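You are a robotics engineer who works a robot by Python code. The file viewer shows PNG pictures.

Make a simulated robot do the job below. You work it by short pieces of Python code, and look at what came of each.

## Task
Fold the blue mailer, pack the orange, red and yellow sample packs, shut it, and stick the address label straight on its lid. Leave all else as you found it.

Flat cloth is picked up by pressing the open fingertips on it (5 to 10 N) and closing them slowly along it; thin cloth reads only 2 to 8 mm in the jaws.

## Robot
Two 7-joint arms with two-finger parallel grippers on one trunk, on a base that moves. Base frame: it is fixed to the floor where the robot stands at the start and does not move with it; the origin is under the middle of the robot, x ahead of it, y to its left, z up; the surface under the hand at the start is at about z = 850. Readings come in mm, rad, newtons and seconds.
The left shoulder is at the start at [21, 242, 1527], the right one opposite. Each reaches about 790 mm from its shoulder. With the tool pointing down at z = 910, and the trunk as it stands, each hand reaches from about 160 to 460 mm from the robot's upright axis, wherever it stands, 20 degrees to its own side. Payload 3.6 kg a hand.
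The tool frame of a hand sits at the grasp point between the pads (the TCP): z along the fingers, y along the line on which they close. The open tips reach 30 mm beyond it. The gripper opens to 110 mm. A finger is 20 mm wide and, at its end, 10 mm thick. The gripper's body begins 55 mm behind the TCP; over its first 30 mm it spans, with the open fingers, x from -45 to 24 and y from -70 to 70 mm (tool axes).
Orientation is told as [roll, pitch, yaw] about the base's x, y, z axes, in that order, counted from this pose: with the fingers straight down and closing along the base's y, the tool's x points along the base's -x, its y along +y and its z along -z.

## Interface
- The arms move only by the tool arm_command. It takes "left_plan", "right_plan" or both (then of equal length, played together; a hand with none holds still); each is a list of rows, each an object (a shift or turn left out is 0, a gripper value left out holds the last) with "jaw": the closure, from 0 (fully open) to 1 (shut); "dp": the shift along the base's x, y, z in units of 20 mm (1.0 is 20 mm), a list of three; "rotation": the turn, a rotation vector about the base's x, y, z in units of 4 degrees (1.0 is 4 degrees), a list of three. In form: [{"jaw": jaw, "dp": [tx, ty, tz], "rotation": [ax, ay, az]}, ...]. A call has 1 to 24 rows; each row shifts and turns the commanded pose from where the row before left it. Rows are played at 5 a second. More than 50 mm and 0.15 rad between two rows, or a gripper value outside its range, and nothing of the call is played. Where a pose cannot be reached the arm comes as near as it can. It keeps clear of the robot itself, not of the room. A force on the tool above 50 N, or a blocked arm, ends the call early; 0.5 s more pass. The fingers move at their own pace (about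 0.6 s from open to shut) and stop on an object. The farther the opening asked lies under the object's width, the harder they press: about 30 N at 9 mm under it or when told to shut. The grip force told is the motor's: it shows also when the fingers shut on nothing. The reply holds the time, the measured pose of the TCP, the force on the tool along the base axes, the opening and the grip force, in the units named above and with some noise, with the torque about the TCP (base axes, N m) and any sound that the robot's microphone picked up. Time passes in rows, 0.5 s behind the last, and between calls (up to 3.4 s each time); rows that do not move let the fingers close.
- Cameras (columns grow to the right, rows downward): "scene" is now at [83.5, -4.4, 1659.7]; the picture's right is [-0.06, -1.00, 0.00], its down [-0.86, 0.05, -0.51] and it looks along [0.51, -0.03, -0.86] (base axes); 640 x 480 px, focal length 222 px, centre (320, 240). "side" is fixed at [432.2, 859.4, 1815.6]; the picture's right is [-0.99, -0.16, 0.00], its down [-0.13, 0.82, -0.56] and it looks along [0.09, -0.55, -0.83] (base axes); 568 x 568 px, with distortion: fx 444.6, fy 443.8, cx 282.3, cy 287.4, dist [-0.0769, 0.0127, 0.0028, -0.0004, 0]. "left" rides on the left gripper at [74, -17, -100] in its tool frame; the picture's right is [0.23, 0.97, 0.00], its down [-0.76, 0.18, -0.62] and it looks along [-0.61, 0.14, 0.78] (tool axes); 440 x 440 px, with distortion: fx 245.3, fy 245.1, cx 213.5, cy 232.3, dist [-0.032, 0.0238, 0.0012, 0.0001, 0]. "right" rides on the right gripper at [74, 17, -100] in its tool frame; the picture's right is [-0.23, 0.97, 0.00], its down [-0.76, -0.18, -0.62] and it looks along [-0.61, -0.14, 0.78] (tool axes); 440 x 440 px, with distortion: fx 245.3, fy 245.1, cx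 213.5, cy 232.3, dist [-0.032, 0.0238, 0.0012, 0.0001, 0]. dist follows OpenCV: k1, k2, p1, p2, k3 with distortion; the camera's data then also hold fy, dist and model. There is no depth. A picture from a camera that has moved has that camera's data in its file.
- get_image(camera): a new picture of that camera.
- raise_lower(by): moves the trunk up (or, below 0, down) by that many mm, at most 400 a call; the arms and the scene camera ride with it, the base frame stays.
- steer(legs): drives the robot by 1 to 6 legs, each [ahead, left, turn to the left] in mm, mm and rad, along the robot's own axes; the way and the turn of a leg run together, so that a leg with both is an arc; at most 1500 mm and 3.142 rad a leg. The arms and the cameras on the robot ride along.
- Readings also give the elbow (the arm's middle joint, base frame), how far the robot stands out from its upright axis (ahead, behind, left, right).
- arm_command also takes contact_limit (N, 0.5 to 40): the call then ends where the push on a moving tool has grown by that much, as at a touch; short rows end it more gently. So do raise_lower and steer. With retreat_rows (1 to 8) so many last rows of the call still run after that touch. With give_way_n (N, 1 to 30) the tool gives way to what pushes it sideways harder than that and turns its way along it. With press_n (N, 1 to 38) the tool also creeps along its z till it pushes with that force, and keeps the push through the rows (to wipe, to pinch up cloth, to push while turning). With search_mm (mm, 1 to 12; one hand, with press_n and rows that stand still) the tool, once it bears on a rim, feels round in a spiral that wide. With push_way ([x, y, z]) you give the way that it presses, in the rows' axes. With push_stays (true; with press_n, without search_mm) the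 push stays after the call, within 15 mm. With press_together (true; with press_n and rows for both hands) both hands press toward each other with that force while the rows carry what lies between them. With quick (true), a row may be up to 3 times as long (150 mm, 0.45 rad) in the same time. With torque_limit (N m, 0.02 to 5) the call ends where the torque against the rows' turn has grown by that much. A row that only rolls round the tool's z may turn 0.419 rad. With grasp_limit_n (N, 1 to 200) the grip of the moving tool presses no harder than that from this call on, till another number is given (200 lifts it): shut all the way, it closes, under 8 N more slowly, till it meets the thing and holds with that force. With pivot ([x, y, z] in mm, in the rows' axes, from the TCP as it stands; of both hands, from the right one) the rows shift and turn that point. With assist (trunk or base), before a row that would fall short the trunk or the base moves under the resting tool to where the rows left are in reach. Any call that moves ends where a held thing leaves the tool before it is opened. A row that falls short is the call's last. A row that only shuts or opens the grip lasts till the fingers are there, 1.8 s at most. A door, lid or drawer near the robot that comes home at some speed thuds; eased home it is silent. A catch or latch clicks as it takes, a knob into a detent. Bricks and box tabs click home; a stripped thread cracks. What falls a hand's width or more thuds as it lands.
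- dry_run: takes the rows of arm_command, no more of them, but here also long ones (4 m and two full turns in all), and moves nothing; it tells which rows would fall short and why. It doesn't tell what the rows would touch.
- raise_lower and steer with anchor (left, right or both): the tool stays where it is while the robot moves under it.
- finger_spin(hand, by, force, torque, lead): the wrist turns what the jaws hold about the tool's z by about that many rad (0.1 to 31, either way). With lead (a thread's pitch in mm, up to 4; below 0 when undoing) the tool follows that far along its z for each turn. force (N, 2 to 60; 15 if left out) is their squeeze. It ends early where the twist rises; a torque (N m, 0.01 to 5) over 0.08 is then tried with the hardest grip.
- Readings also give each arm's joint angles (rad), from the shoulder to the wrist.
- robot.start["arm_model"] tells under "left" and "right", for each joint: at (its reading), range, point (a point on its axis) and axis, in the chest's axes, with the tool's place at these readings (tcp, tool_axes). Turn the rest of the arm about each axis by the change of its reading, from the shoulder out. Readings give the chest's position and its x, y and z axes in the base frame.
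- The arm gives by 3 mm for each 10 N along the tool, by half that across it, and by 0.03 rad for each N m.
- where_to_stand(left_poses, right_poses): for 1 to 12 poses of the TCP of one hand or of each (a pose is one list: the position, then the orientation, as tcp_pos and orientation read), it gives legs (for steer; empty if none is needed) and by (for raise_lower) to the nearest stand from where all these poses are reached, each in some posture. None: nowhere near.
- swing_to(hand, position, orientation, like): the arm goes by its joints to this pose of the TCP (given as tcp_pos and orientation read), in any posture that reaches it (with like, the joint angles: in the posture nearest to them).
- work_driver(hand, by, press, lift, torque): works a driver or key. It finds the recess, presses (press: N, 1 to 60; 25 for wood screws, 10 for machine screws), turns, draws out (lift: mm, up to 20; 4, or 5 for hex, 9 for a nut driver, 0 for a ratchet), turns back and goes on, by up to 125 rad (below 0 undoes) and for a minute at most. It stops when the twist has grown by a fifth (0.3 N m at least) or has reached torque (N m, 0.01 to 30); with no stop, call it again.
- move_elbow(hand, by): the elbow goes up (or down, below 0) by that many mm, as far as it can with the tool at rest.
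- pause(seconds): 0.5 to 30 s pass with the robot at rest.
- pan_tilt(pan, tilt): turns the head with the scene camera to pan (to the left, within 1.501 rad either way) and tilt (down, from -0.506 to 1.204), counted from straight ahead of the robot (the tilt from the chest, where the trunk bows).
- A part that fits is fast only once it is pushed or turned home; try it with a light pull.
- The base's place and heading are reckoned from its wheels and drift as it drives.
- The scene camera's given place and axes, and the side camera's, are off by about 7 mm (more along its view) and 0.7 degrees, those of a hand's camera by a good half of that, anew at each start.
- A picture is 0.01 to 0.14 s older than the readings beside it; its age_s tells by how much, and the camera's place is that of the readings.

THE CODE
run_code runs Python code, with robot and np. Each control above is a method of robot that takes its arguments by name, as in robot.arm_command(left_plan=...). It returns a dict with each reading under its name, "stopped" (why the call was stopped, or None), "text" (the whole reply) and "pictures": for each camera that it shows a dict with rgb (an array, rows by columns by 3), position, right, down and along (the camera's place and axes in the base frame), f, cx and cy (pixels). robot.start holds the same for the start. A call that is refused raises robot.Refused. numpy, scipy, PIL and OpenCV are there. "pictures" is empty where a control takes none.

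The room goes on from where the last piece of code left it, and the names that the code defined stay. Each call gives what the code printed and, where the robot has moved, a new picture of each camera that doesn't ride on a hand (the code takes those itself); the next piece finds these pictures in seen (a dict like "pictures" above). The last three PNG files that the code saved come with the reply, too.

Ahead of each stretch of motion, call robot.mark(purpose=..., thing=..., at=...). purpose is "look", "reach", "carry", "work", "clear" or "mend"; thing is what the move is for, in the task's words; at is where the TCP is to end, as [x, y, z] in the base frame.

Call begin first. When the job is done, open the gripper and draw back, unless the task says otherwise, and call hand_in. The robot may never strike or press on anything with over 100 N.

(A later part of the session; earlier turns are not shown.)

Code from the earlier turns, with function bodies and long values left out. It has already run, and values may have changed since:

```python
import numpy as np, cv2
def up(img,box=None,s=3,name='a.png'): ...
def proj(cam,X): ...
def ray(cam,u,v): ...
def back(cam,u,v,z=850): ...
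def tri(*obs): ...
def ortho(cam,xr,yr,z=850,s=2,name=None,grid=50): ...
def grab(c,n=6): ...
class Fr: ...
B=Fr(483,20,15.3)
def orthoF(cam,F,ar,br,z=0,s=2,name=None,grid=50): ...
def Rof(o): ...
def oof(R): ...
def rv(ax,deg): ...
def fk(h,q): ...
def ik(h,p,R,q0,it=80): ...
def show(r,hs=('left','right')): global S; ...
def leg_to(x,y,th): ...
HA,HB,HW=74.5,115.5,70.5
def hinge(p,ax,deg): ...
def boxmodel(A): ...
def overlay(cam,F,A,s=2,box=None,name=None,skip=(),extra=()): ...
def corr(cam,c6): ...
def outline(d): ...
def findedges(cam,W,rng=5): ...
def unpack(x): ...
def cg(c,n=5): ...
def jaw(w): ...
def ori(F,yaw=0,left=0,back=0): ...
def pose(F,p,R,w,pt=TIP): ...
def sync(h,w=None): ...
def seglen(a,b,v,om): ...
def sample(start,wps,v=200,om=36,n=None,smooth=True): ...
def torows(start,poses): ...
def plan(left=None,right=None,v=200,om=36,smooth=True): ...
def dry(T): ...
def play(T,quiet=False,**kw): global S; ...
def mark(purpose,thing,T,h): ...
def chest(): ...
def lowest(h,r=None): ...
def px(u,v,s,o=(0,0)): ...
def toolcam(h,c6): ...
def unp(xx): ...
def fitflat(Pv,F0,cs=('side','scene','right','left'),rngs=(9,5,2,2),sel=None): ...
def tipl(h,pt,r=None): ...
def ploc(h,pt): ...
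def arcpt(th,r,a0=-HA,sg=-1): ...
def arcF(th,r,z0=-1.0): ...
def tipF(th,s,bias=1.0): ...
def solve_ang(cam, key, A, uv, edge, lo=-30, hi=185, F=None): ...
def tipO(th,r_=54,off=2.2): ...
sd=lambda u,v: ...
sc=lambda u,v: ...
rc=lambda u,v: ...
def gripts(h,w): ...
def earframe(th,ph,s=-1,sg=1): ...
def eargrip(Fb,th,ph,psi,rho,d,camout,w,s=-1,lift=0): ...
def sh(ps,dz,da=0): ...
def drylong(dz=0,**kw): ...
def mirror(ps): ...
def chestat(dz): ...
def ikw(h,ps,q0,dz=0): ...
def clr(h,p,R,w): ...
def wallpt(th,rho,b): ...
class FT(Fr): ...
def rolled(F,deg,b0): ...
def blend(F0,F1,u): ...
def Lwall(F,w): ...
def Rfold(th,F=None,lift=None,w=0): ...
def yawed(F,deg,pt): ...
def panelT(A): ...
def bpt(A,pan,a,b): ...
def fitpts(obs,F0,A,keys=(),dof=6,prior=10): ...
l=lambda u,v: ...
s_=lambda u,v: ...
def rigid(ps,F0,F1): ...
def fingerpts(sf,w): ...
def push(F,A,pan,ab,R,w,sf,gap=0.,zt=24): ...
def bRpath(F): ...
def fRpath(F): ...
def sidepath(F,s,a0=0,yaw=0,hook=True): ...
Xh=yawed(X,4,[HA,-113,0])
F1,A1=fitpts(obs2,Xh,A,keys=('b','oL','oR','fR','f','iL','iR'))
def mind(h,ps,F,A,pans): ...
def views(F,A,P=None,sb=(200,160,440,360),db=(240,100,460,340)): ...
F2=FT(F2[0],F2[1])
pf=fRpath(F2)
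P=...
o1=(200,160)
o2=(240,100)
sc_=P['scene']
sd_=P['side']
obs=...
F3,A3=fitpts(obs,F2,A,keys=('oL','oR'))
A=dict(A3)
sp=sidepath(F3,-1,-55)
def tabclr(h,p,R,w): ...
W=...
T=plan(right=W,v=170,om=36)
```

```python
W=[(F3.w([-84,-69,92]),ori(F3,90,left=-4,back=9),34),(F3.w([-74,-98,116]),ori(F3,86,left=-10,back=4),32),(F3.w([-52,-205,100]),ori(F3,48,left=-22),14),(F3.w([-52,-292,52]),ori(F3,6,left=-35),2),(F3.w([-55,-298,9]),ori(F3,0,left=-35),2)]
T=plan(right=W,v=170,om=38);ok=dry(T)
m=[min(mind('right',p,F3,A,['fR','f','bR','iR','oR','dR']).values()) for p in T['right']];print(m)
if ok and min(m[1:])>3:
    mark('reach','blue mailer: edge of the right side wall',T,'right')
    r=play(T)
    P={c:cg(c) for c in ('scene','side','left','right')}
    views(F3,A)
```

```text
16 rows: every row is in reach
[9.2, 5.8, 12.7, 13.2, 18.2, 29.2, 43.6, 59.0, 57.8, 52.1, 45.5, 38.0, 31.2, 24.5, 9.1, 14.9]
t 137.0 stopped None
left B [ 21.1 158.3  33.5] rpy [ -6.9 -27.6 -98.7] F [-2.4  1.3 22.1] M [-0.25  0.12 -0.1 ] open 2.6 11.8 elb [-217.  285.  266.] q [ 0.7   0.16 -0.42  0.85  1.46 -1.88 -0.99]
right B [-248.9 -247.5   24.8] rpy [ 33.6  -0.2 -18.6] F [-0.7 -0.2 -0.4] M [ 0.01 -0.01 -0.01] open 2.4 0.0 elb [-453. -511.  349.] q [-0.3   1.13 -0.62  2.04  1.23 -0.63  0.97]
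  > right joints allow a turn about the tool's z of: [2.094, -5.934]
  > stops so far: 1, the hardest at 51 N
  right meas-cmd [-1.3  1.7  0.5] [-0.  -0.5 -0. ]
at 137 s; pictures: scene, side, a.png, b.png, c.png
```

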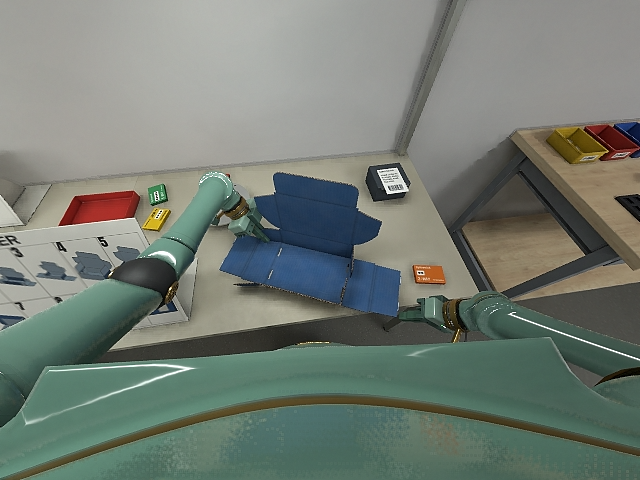

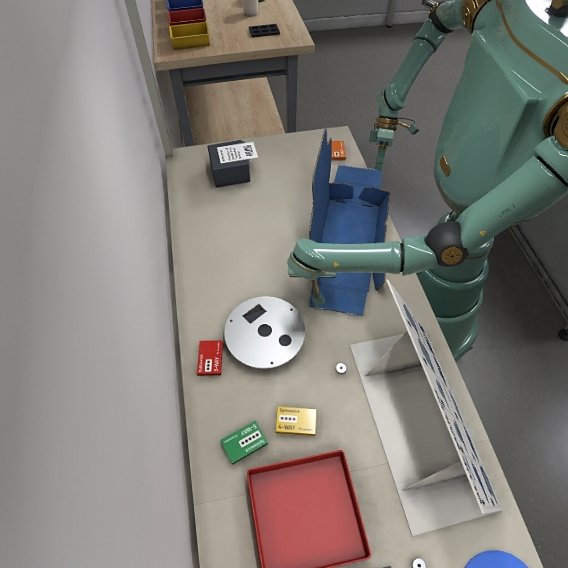

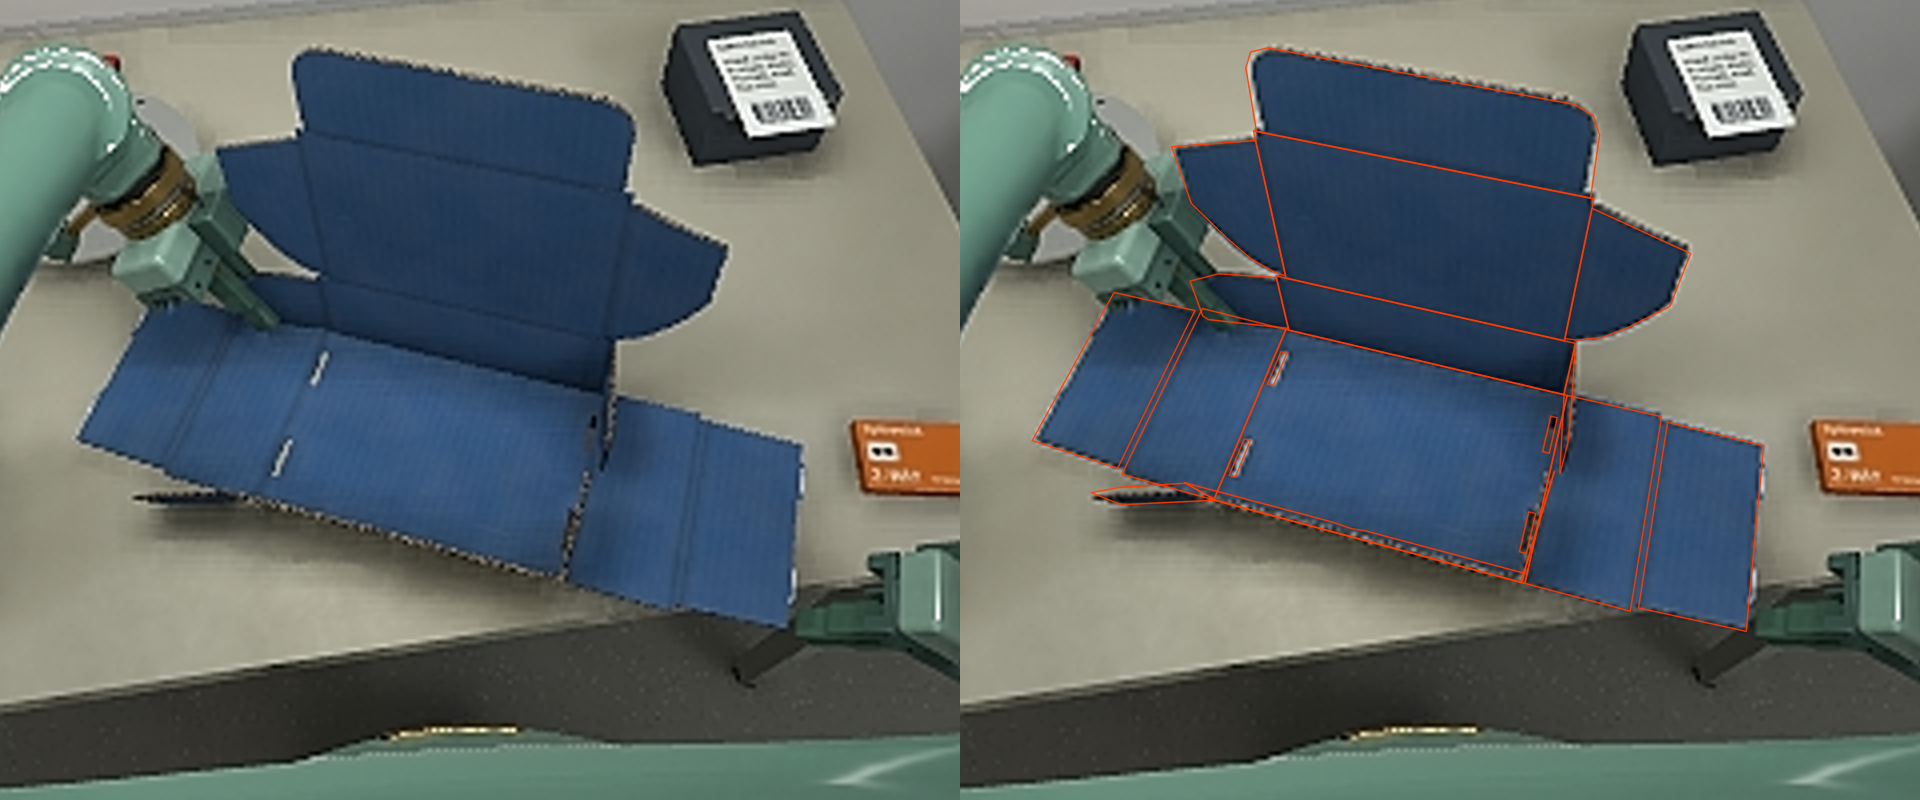

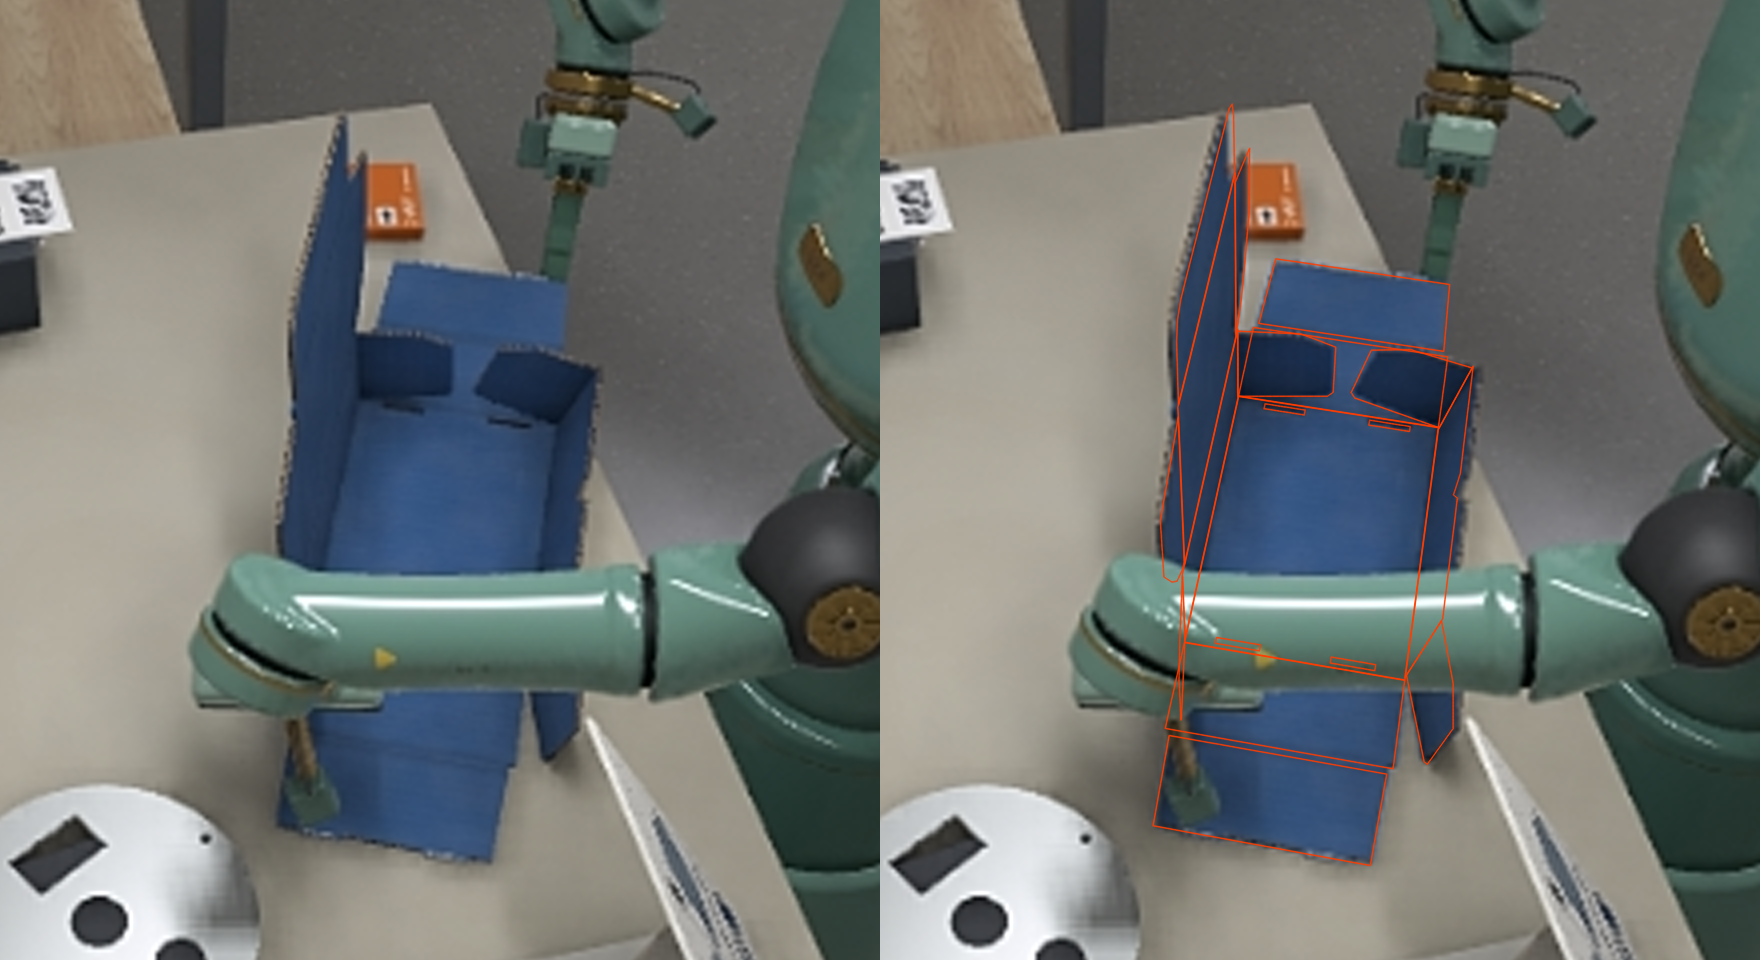

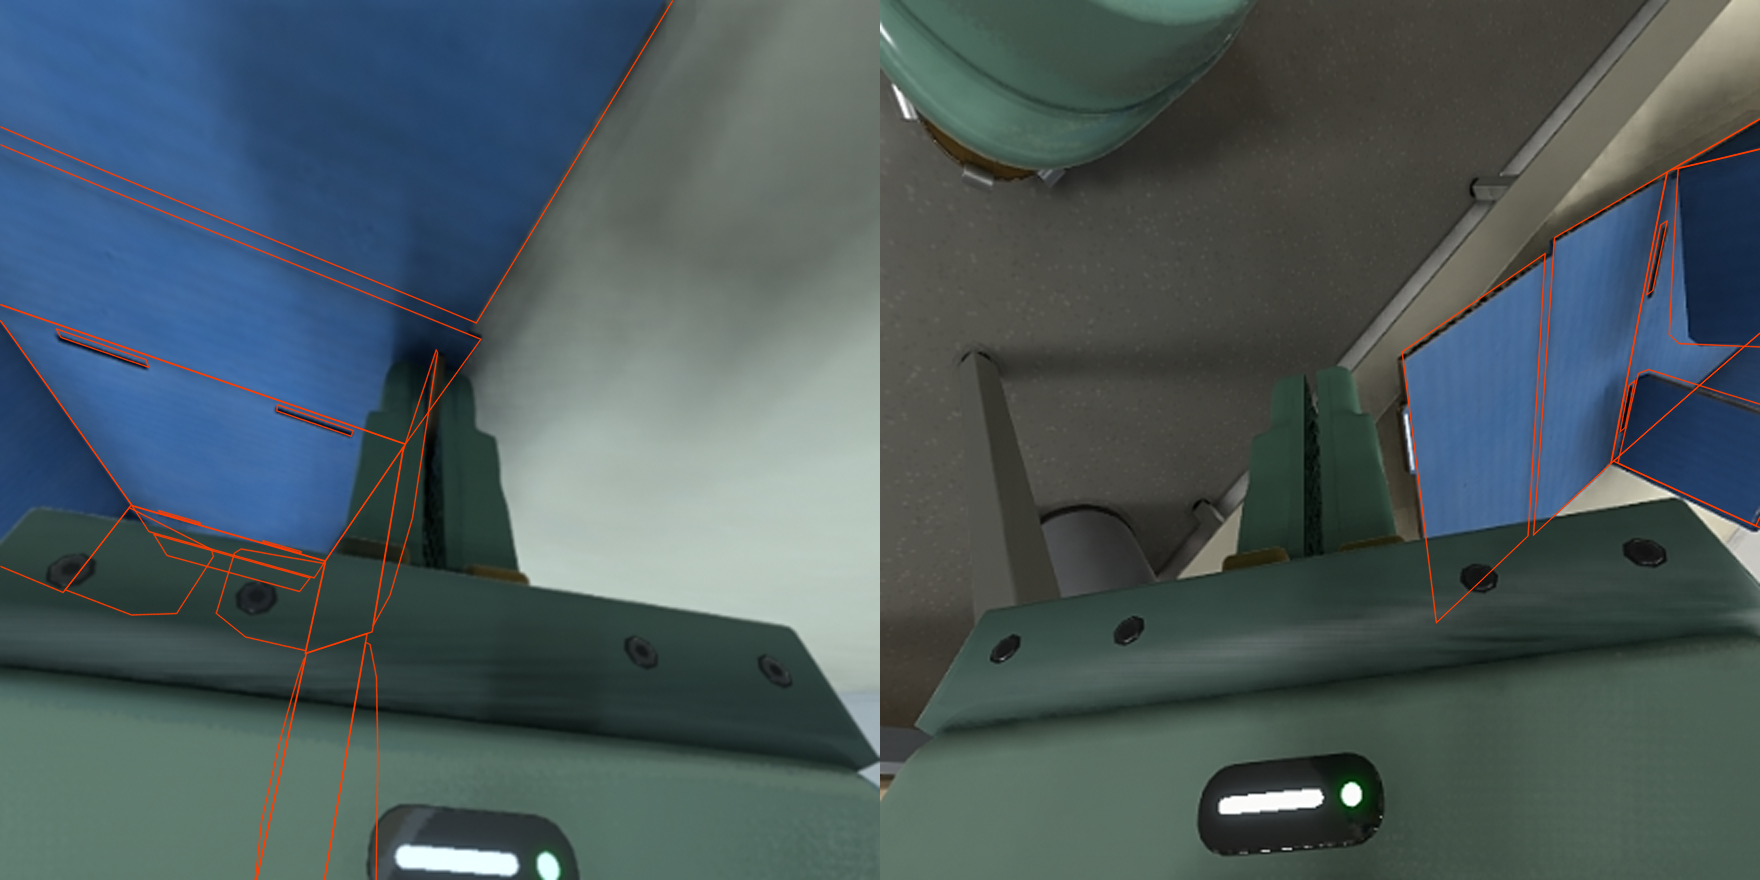

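```python
A['f']=76;A['fR']=90
T=plan(right=sp[:4],v=80,om=30)
if dry(T):
    mark('work','blue mailer: raise the right side wall',T,'right')
    r=play(T)
    P={c:cg(c) for c in ('scene','side','left','right')}
    views(F3,{**A,'oR':52,'iR':26})
```

```text
13 rows: every row is in reach
t 140.0 stopped None
left B [ 21.5 158.3  33.5] rpy [ -6.9 -27.6 -98.6] F [-0.5  1.  20.6] M [-0.24  0.11  0.05] open 2.6 11.5 elb [-219.  286.  267.] q [ 0.7   0.16 -0.41  0.86  1.46 -1.88 -0.99]
right B [-190.2 -162.9  145.3] rpy [ 31.4   0.  -18.5] F [-0.6 -0.3 -1. ] M [-0.02 -0.01  0.01] open 3.8 0.0 elb [-400. -483.  305.] q [ 0.07  0.97 -0.62  2.37  1.3  -1.33  1.64]
  > right joints allow a turn about the tool's z of: [1.396, -4.712]
  > stops so far: 1, the hardest at 51 N
  right meas-cmd [-1.9 -2.   0.6] [-0.1 -0.3  0. ]
at 140 s; pictures: scene, side, a.png, b.png, c.png
```

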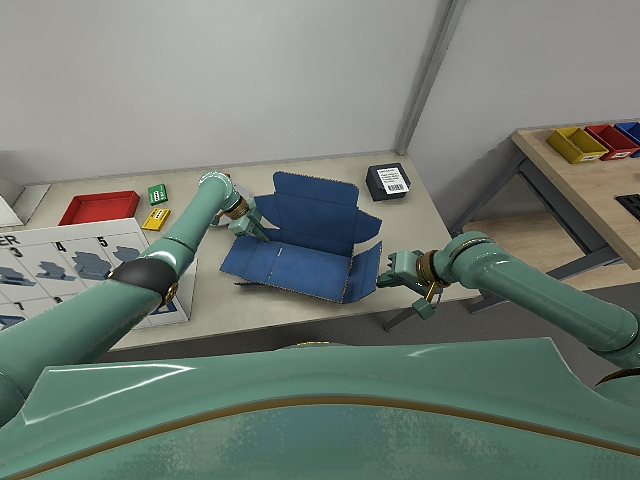

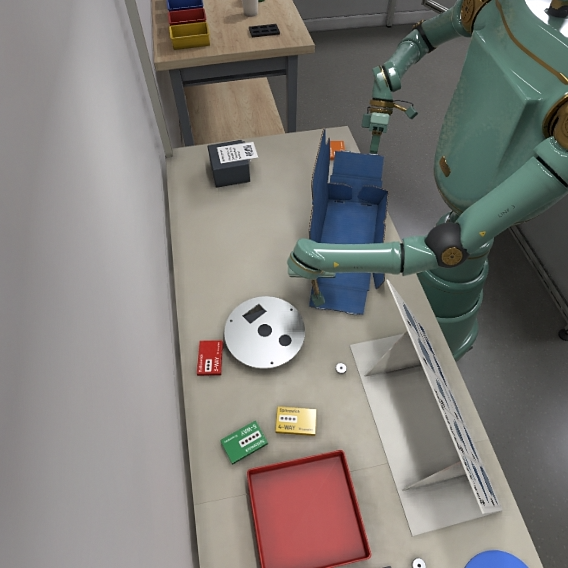

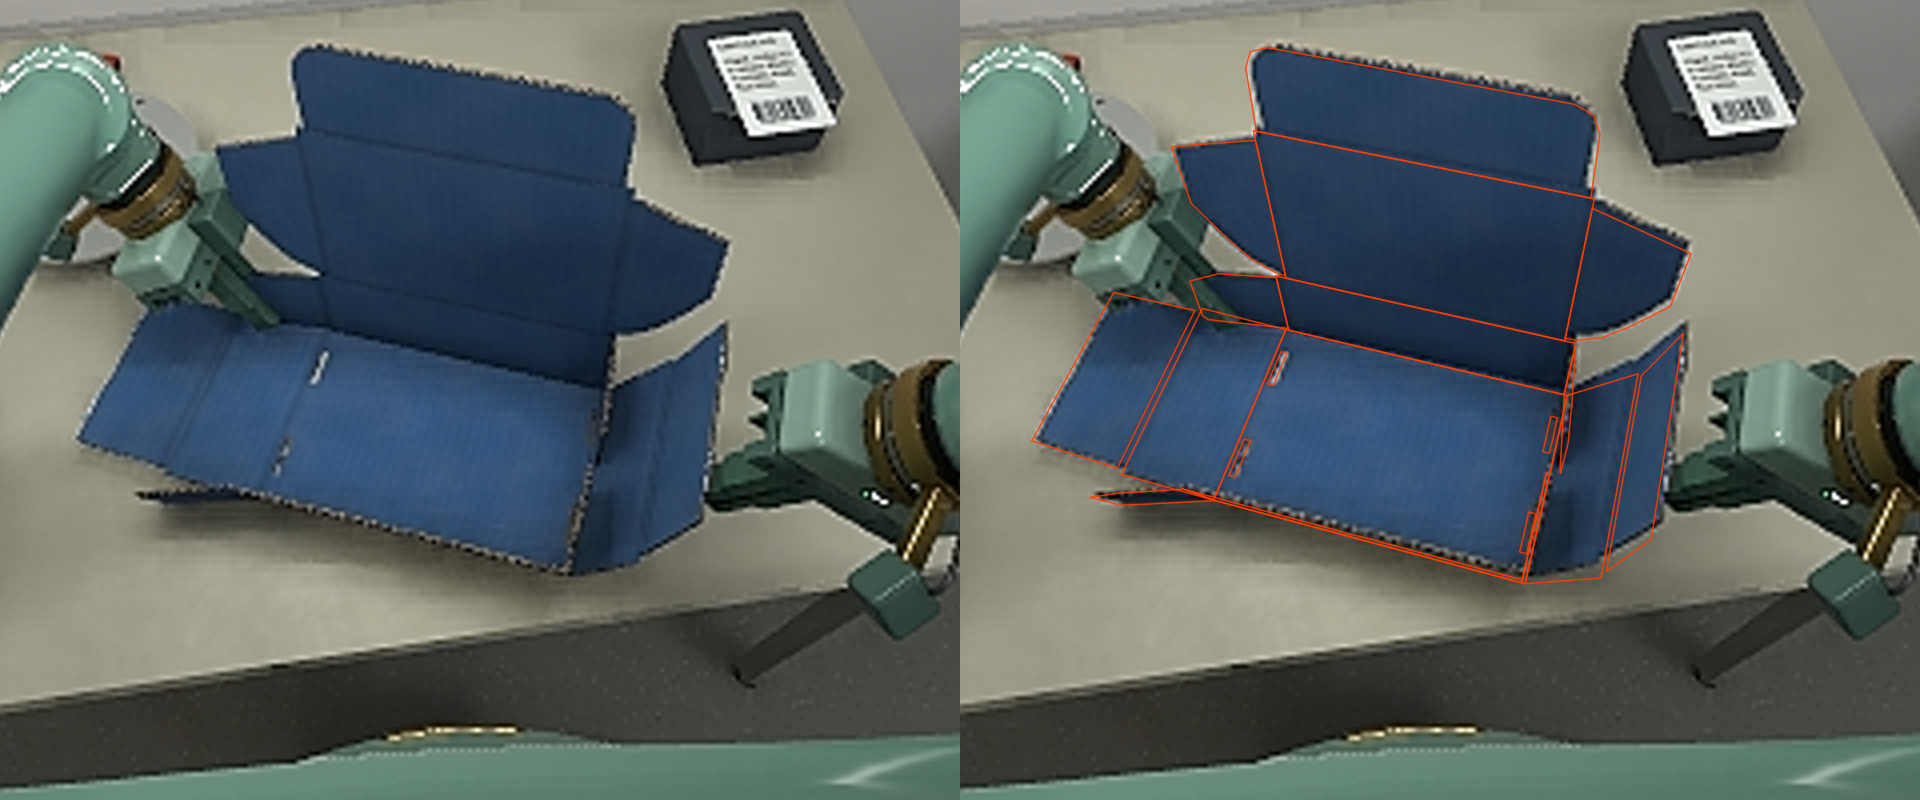

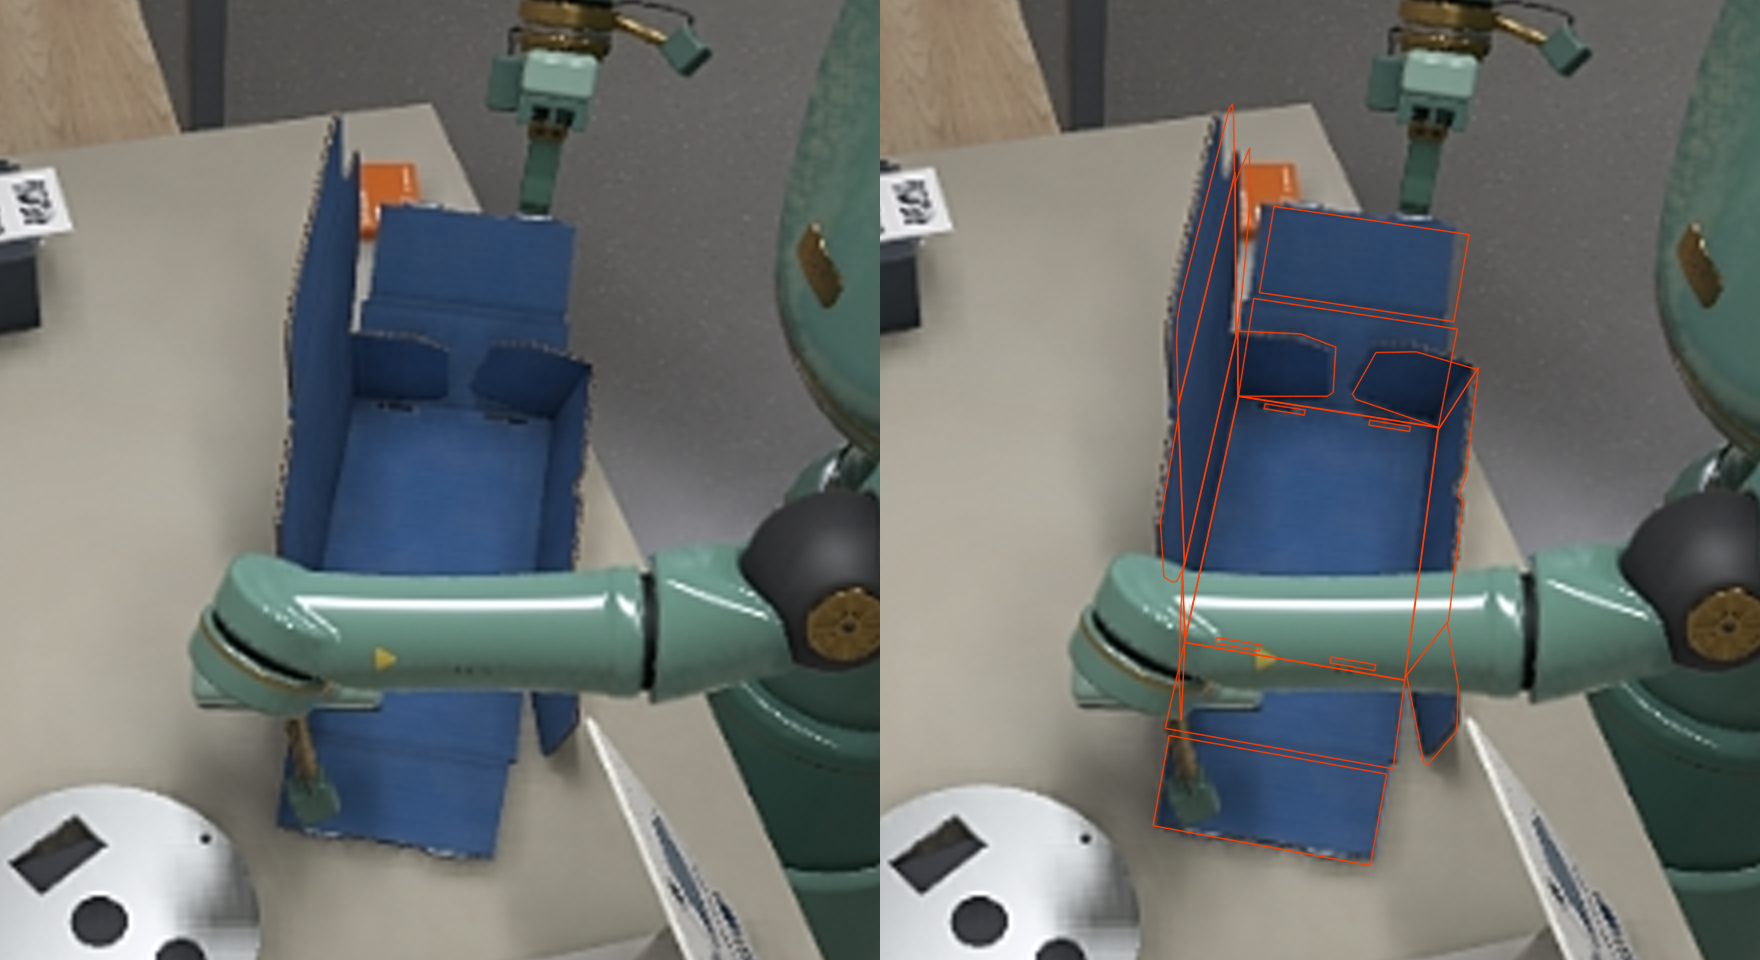

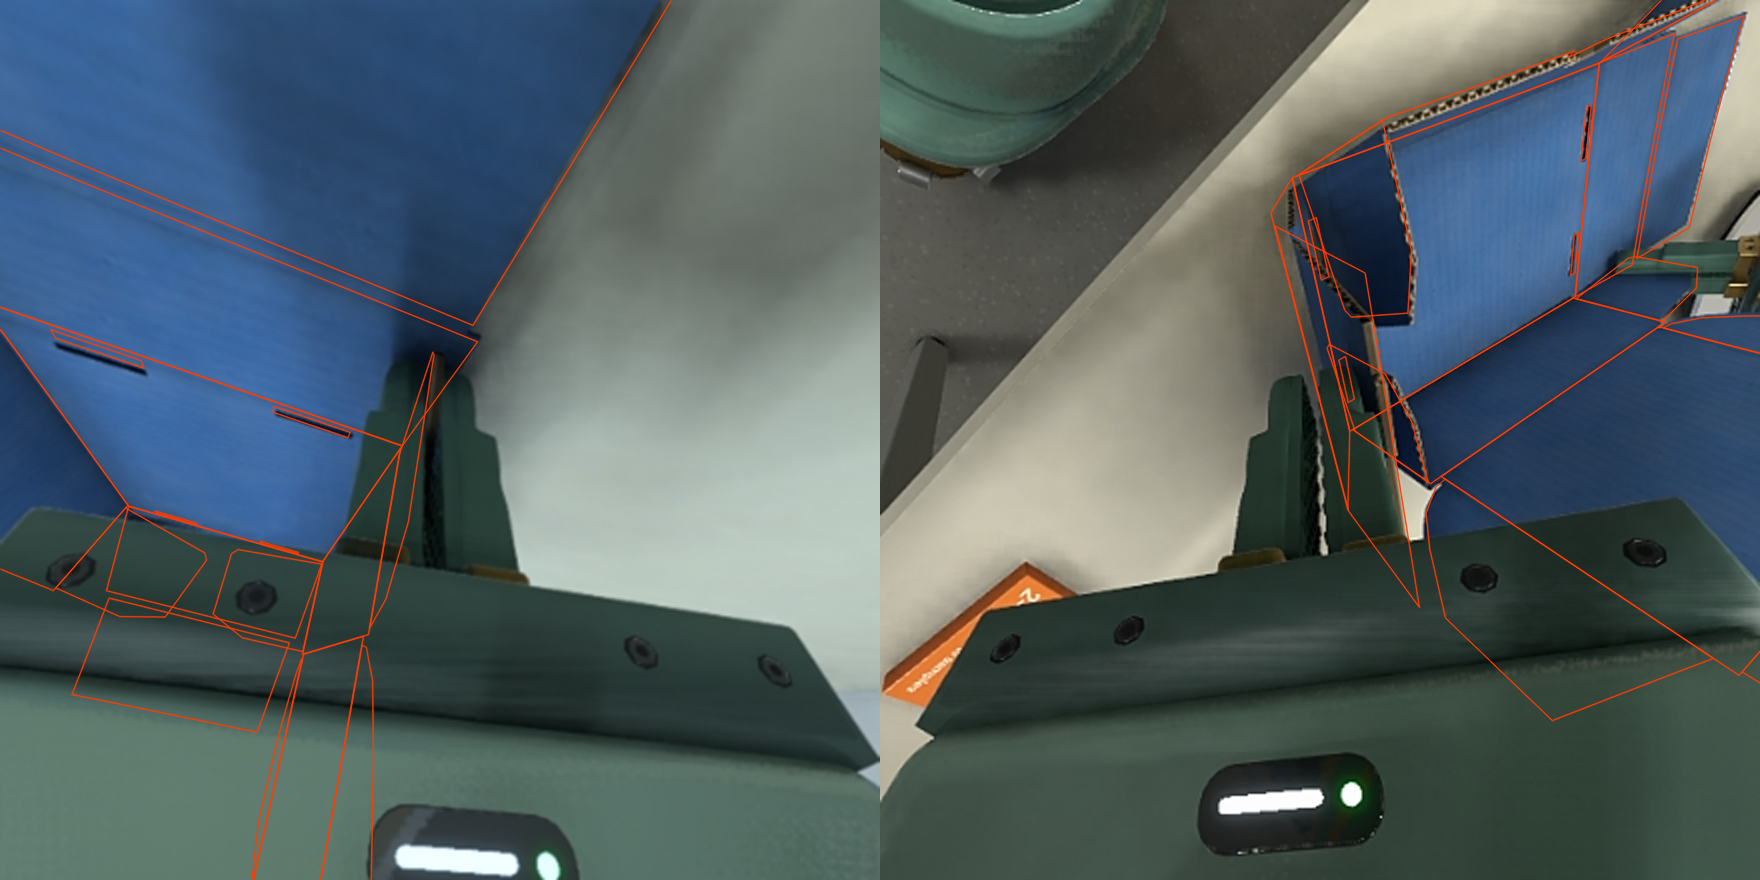

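```python
def yawF(F,deg,pt):
    R=rv([0,0,1],deg);c=F.w(pt);return FT(c+R@(F.o-c),R@F.R)
F4=yawF(F3,0.9,[74,150,0])
sp=sidepath(F4,-1,-55)
T=plan(right=sp[4:8],v=70,om=30)
if dry(T):
    mark('work','blue mailer: roll the right inner wall over the ears',T,'right')
    r=play(T)
    P={c:cg(c) for c in ('scene','side','left','right')}
    views(F4,{**A,'oR':90,'iR':90,'bR':90})
```

```text
11 rows: every row is in reach
t 142.9 stopped None
left B [ 21.5 158.1  33.7] rpy [ -6.7 -27.3 -98.6] F [-0.1  0.  22.3] M [-0.14  0.08  0.07] open 2.6 11.6 elb [-219.  286.  267.] q [ 0.69  0.16 -0.42  0.86  1.45 -1.88 -0.98]
right B [-130.1  -80.9  108.3] rpy [ 18.7  -0.2 -17.5] F [-0.6  0.3  2.1] M [ 0.1  -0.01  0.  ] open 61.5 0.9 elb [-303. -379.  248.] q [ 0.45  0.56 -0.94  2.05  1.28 -1.77  1.92]
  > right joints allow a turn about the tool's z of: [1.396, -5.061]
  > stops so far: 1, the hardest at 51 N
  right meas-cmd [-1.9 -1.6  2.9] [ 0.1 -0.6  0.1]
at 143 s; pictures: scene, side, a.png, b.png, c.png
```

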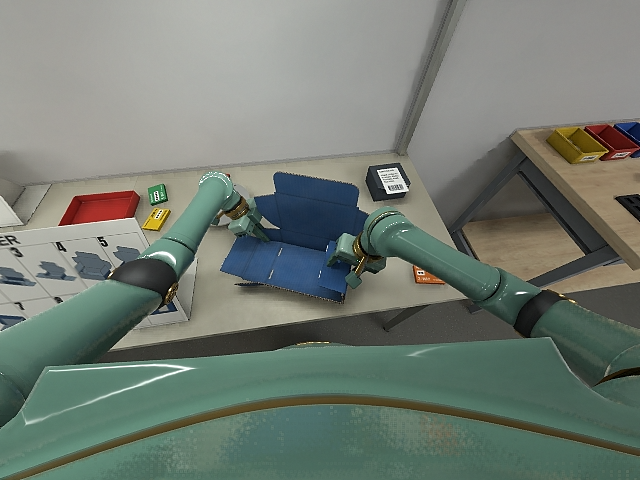

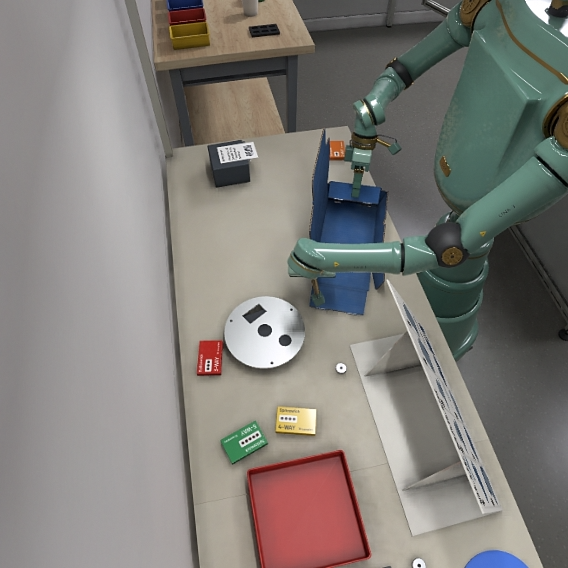

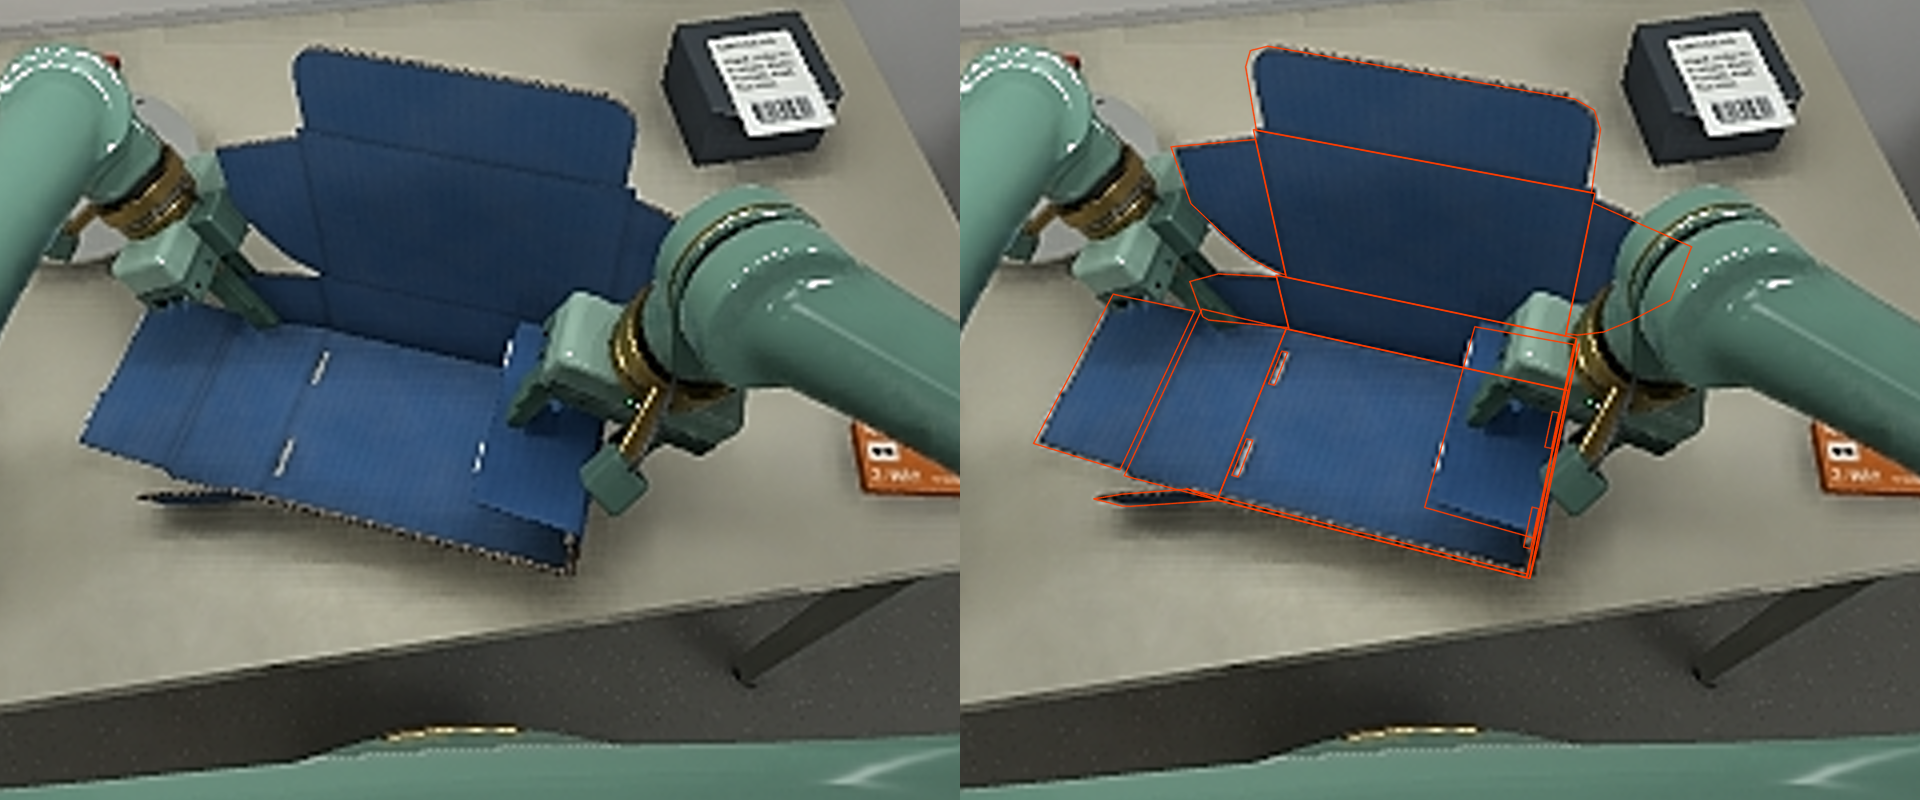

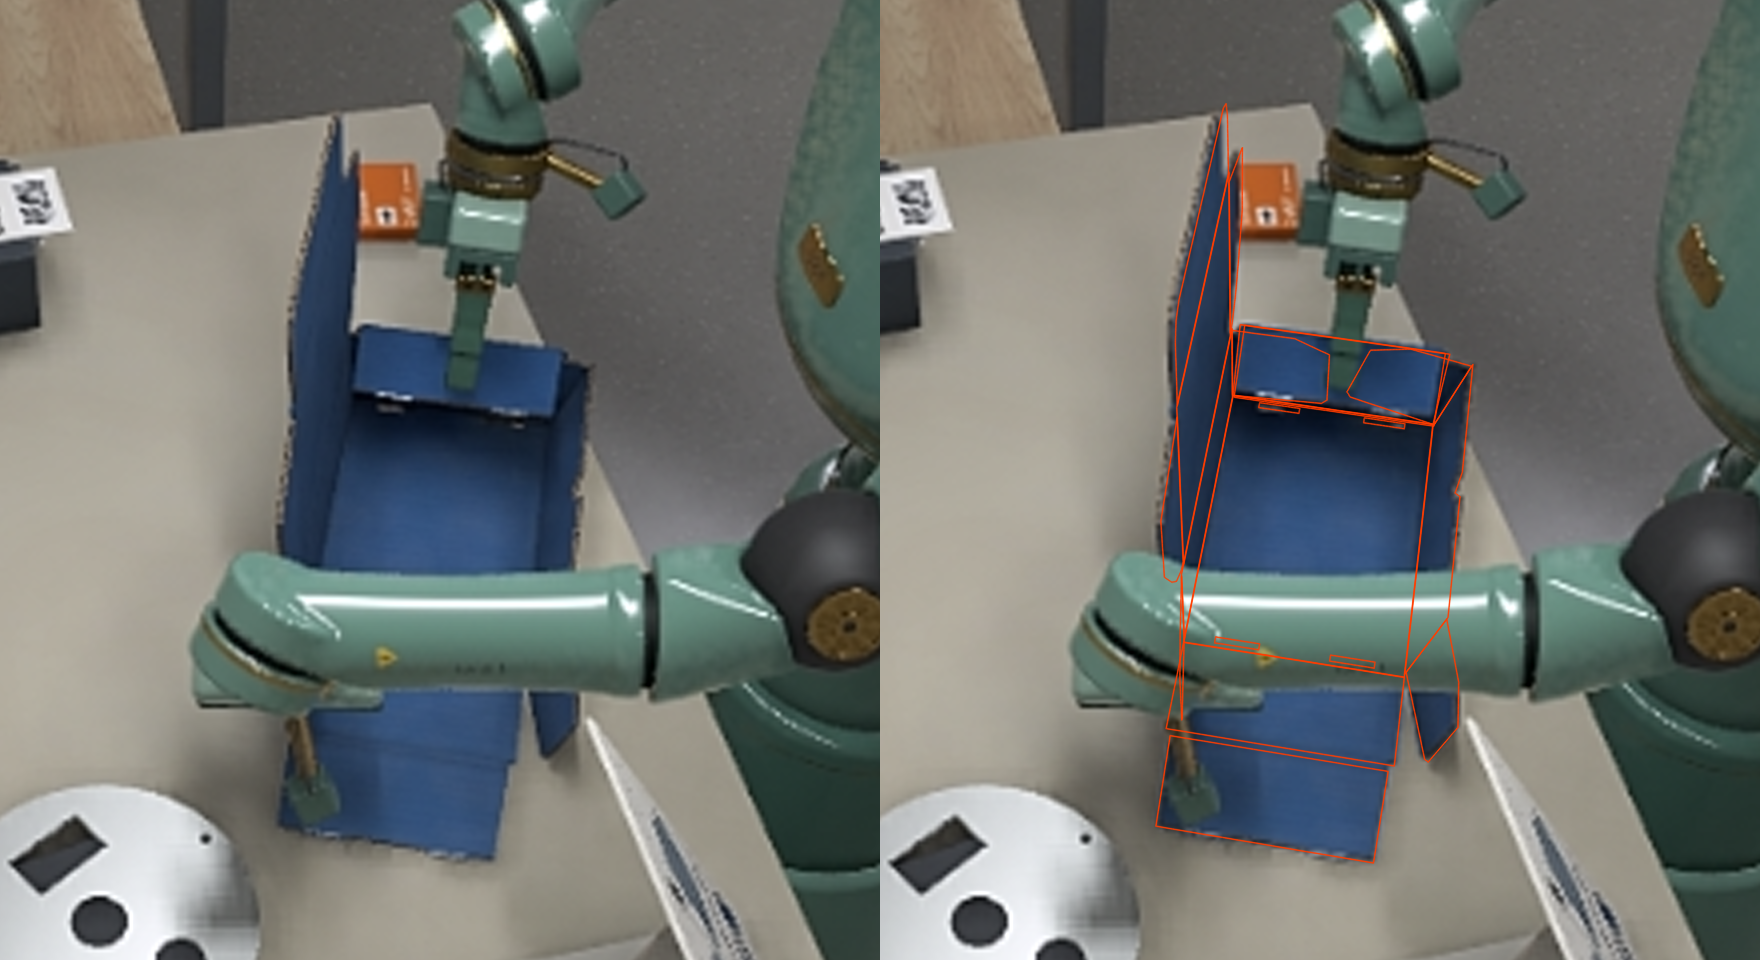

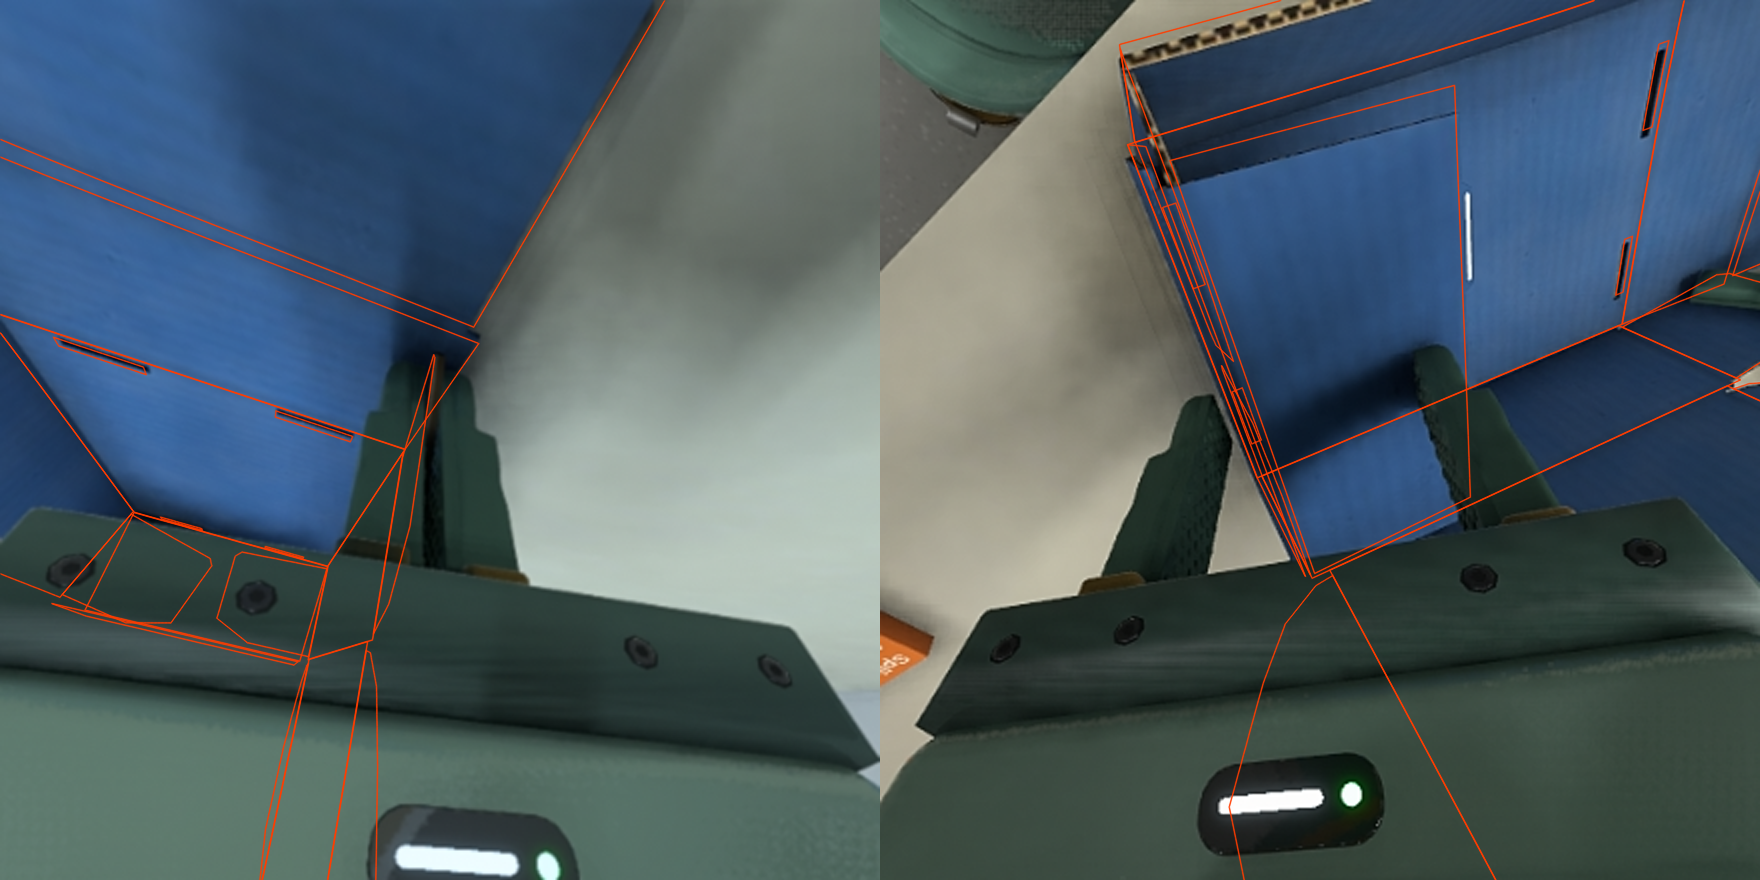

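```python
T=plan(right=sp[8:],v=24,om=12)
print([round(p[2]) for p in T['right']])
if dry(T):
    mark('work','blue mailer: roll the right inner wall down to its slots',T,'right')
    r=play(T)
    P={c:cg(c) for c in ('scene','side','left','right')}
    views(F4,{**A,'oR':90,'iR':174,'bR':90})
```

```text
[61, 59, 58, 55, 52, 48, 43, 36, 30, 22, 16, 13]
12 rows: every row is in reach
t 145.4 stopped stopped in row 11 (right hand): the force on the tool passed its limit at 51 N (the readings are from after the stop); the commanded pose is now the measured one
left B [ 24.3 159.1  34. ] rpy [ -6.1 -26.7 -99.1] F [1.3 0.8 2.1] M [ 0.29 -0.05 -0.05] open 2.7 12.1 elb [-219.  288.  267.] q [ 0.69  0.16 -0.42  0.87  1.44 -1.88 -0.98]
right B [-127.8  -81.5   91.6] rpy [  8.5  -0.1 -17.8] F [ 0.2 -3.2  6.1] M [ 0.15 -0.08 -0.04] open 61.4 0.1 elb [-280. -354.  246.] q [ 0.52  0.48 -1.03  1.95  1.34 -1.98  2.07]
  > right joints allow a turn about the tool's z of: [1.222, -5.061]
  > stops so far: 2, the hardest at 51 N
  > stopped in row 11 (right hand): the force on the tool passed its limit at 51 N (the readings are from after the stop); the commanded pose is now the measured one
  right meas-cmd [0. 0. 0.] [0. 0. 0.]
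at 146 s; hardest force stop 51 N; pictures: scene, side, a.png, b.png, c.png
```

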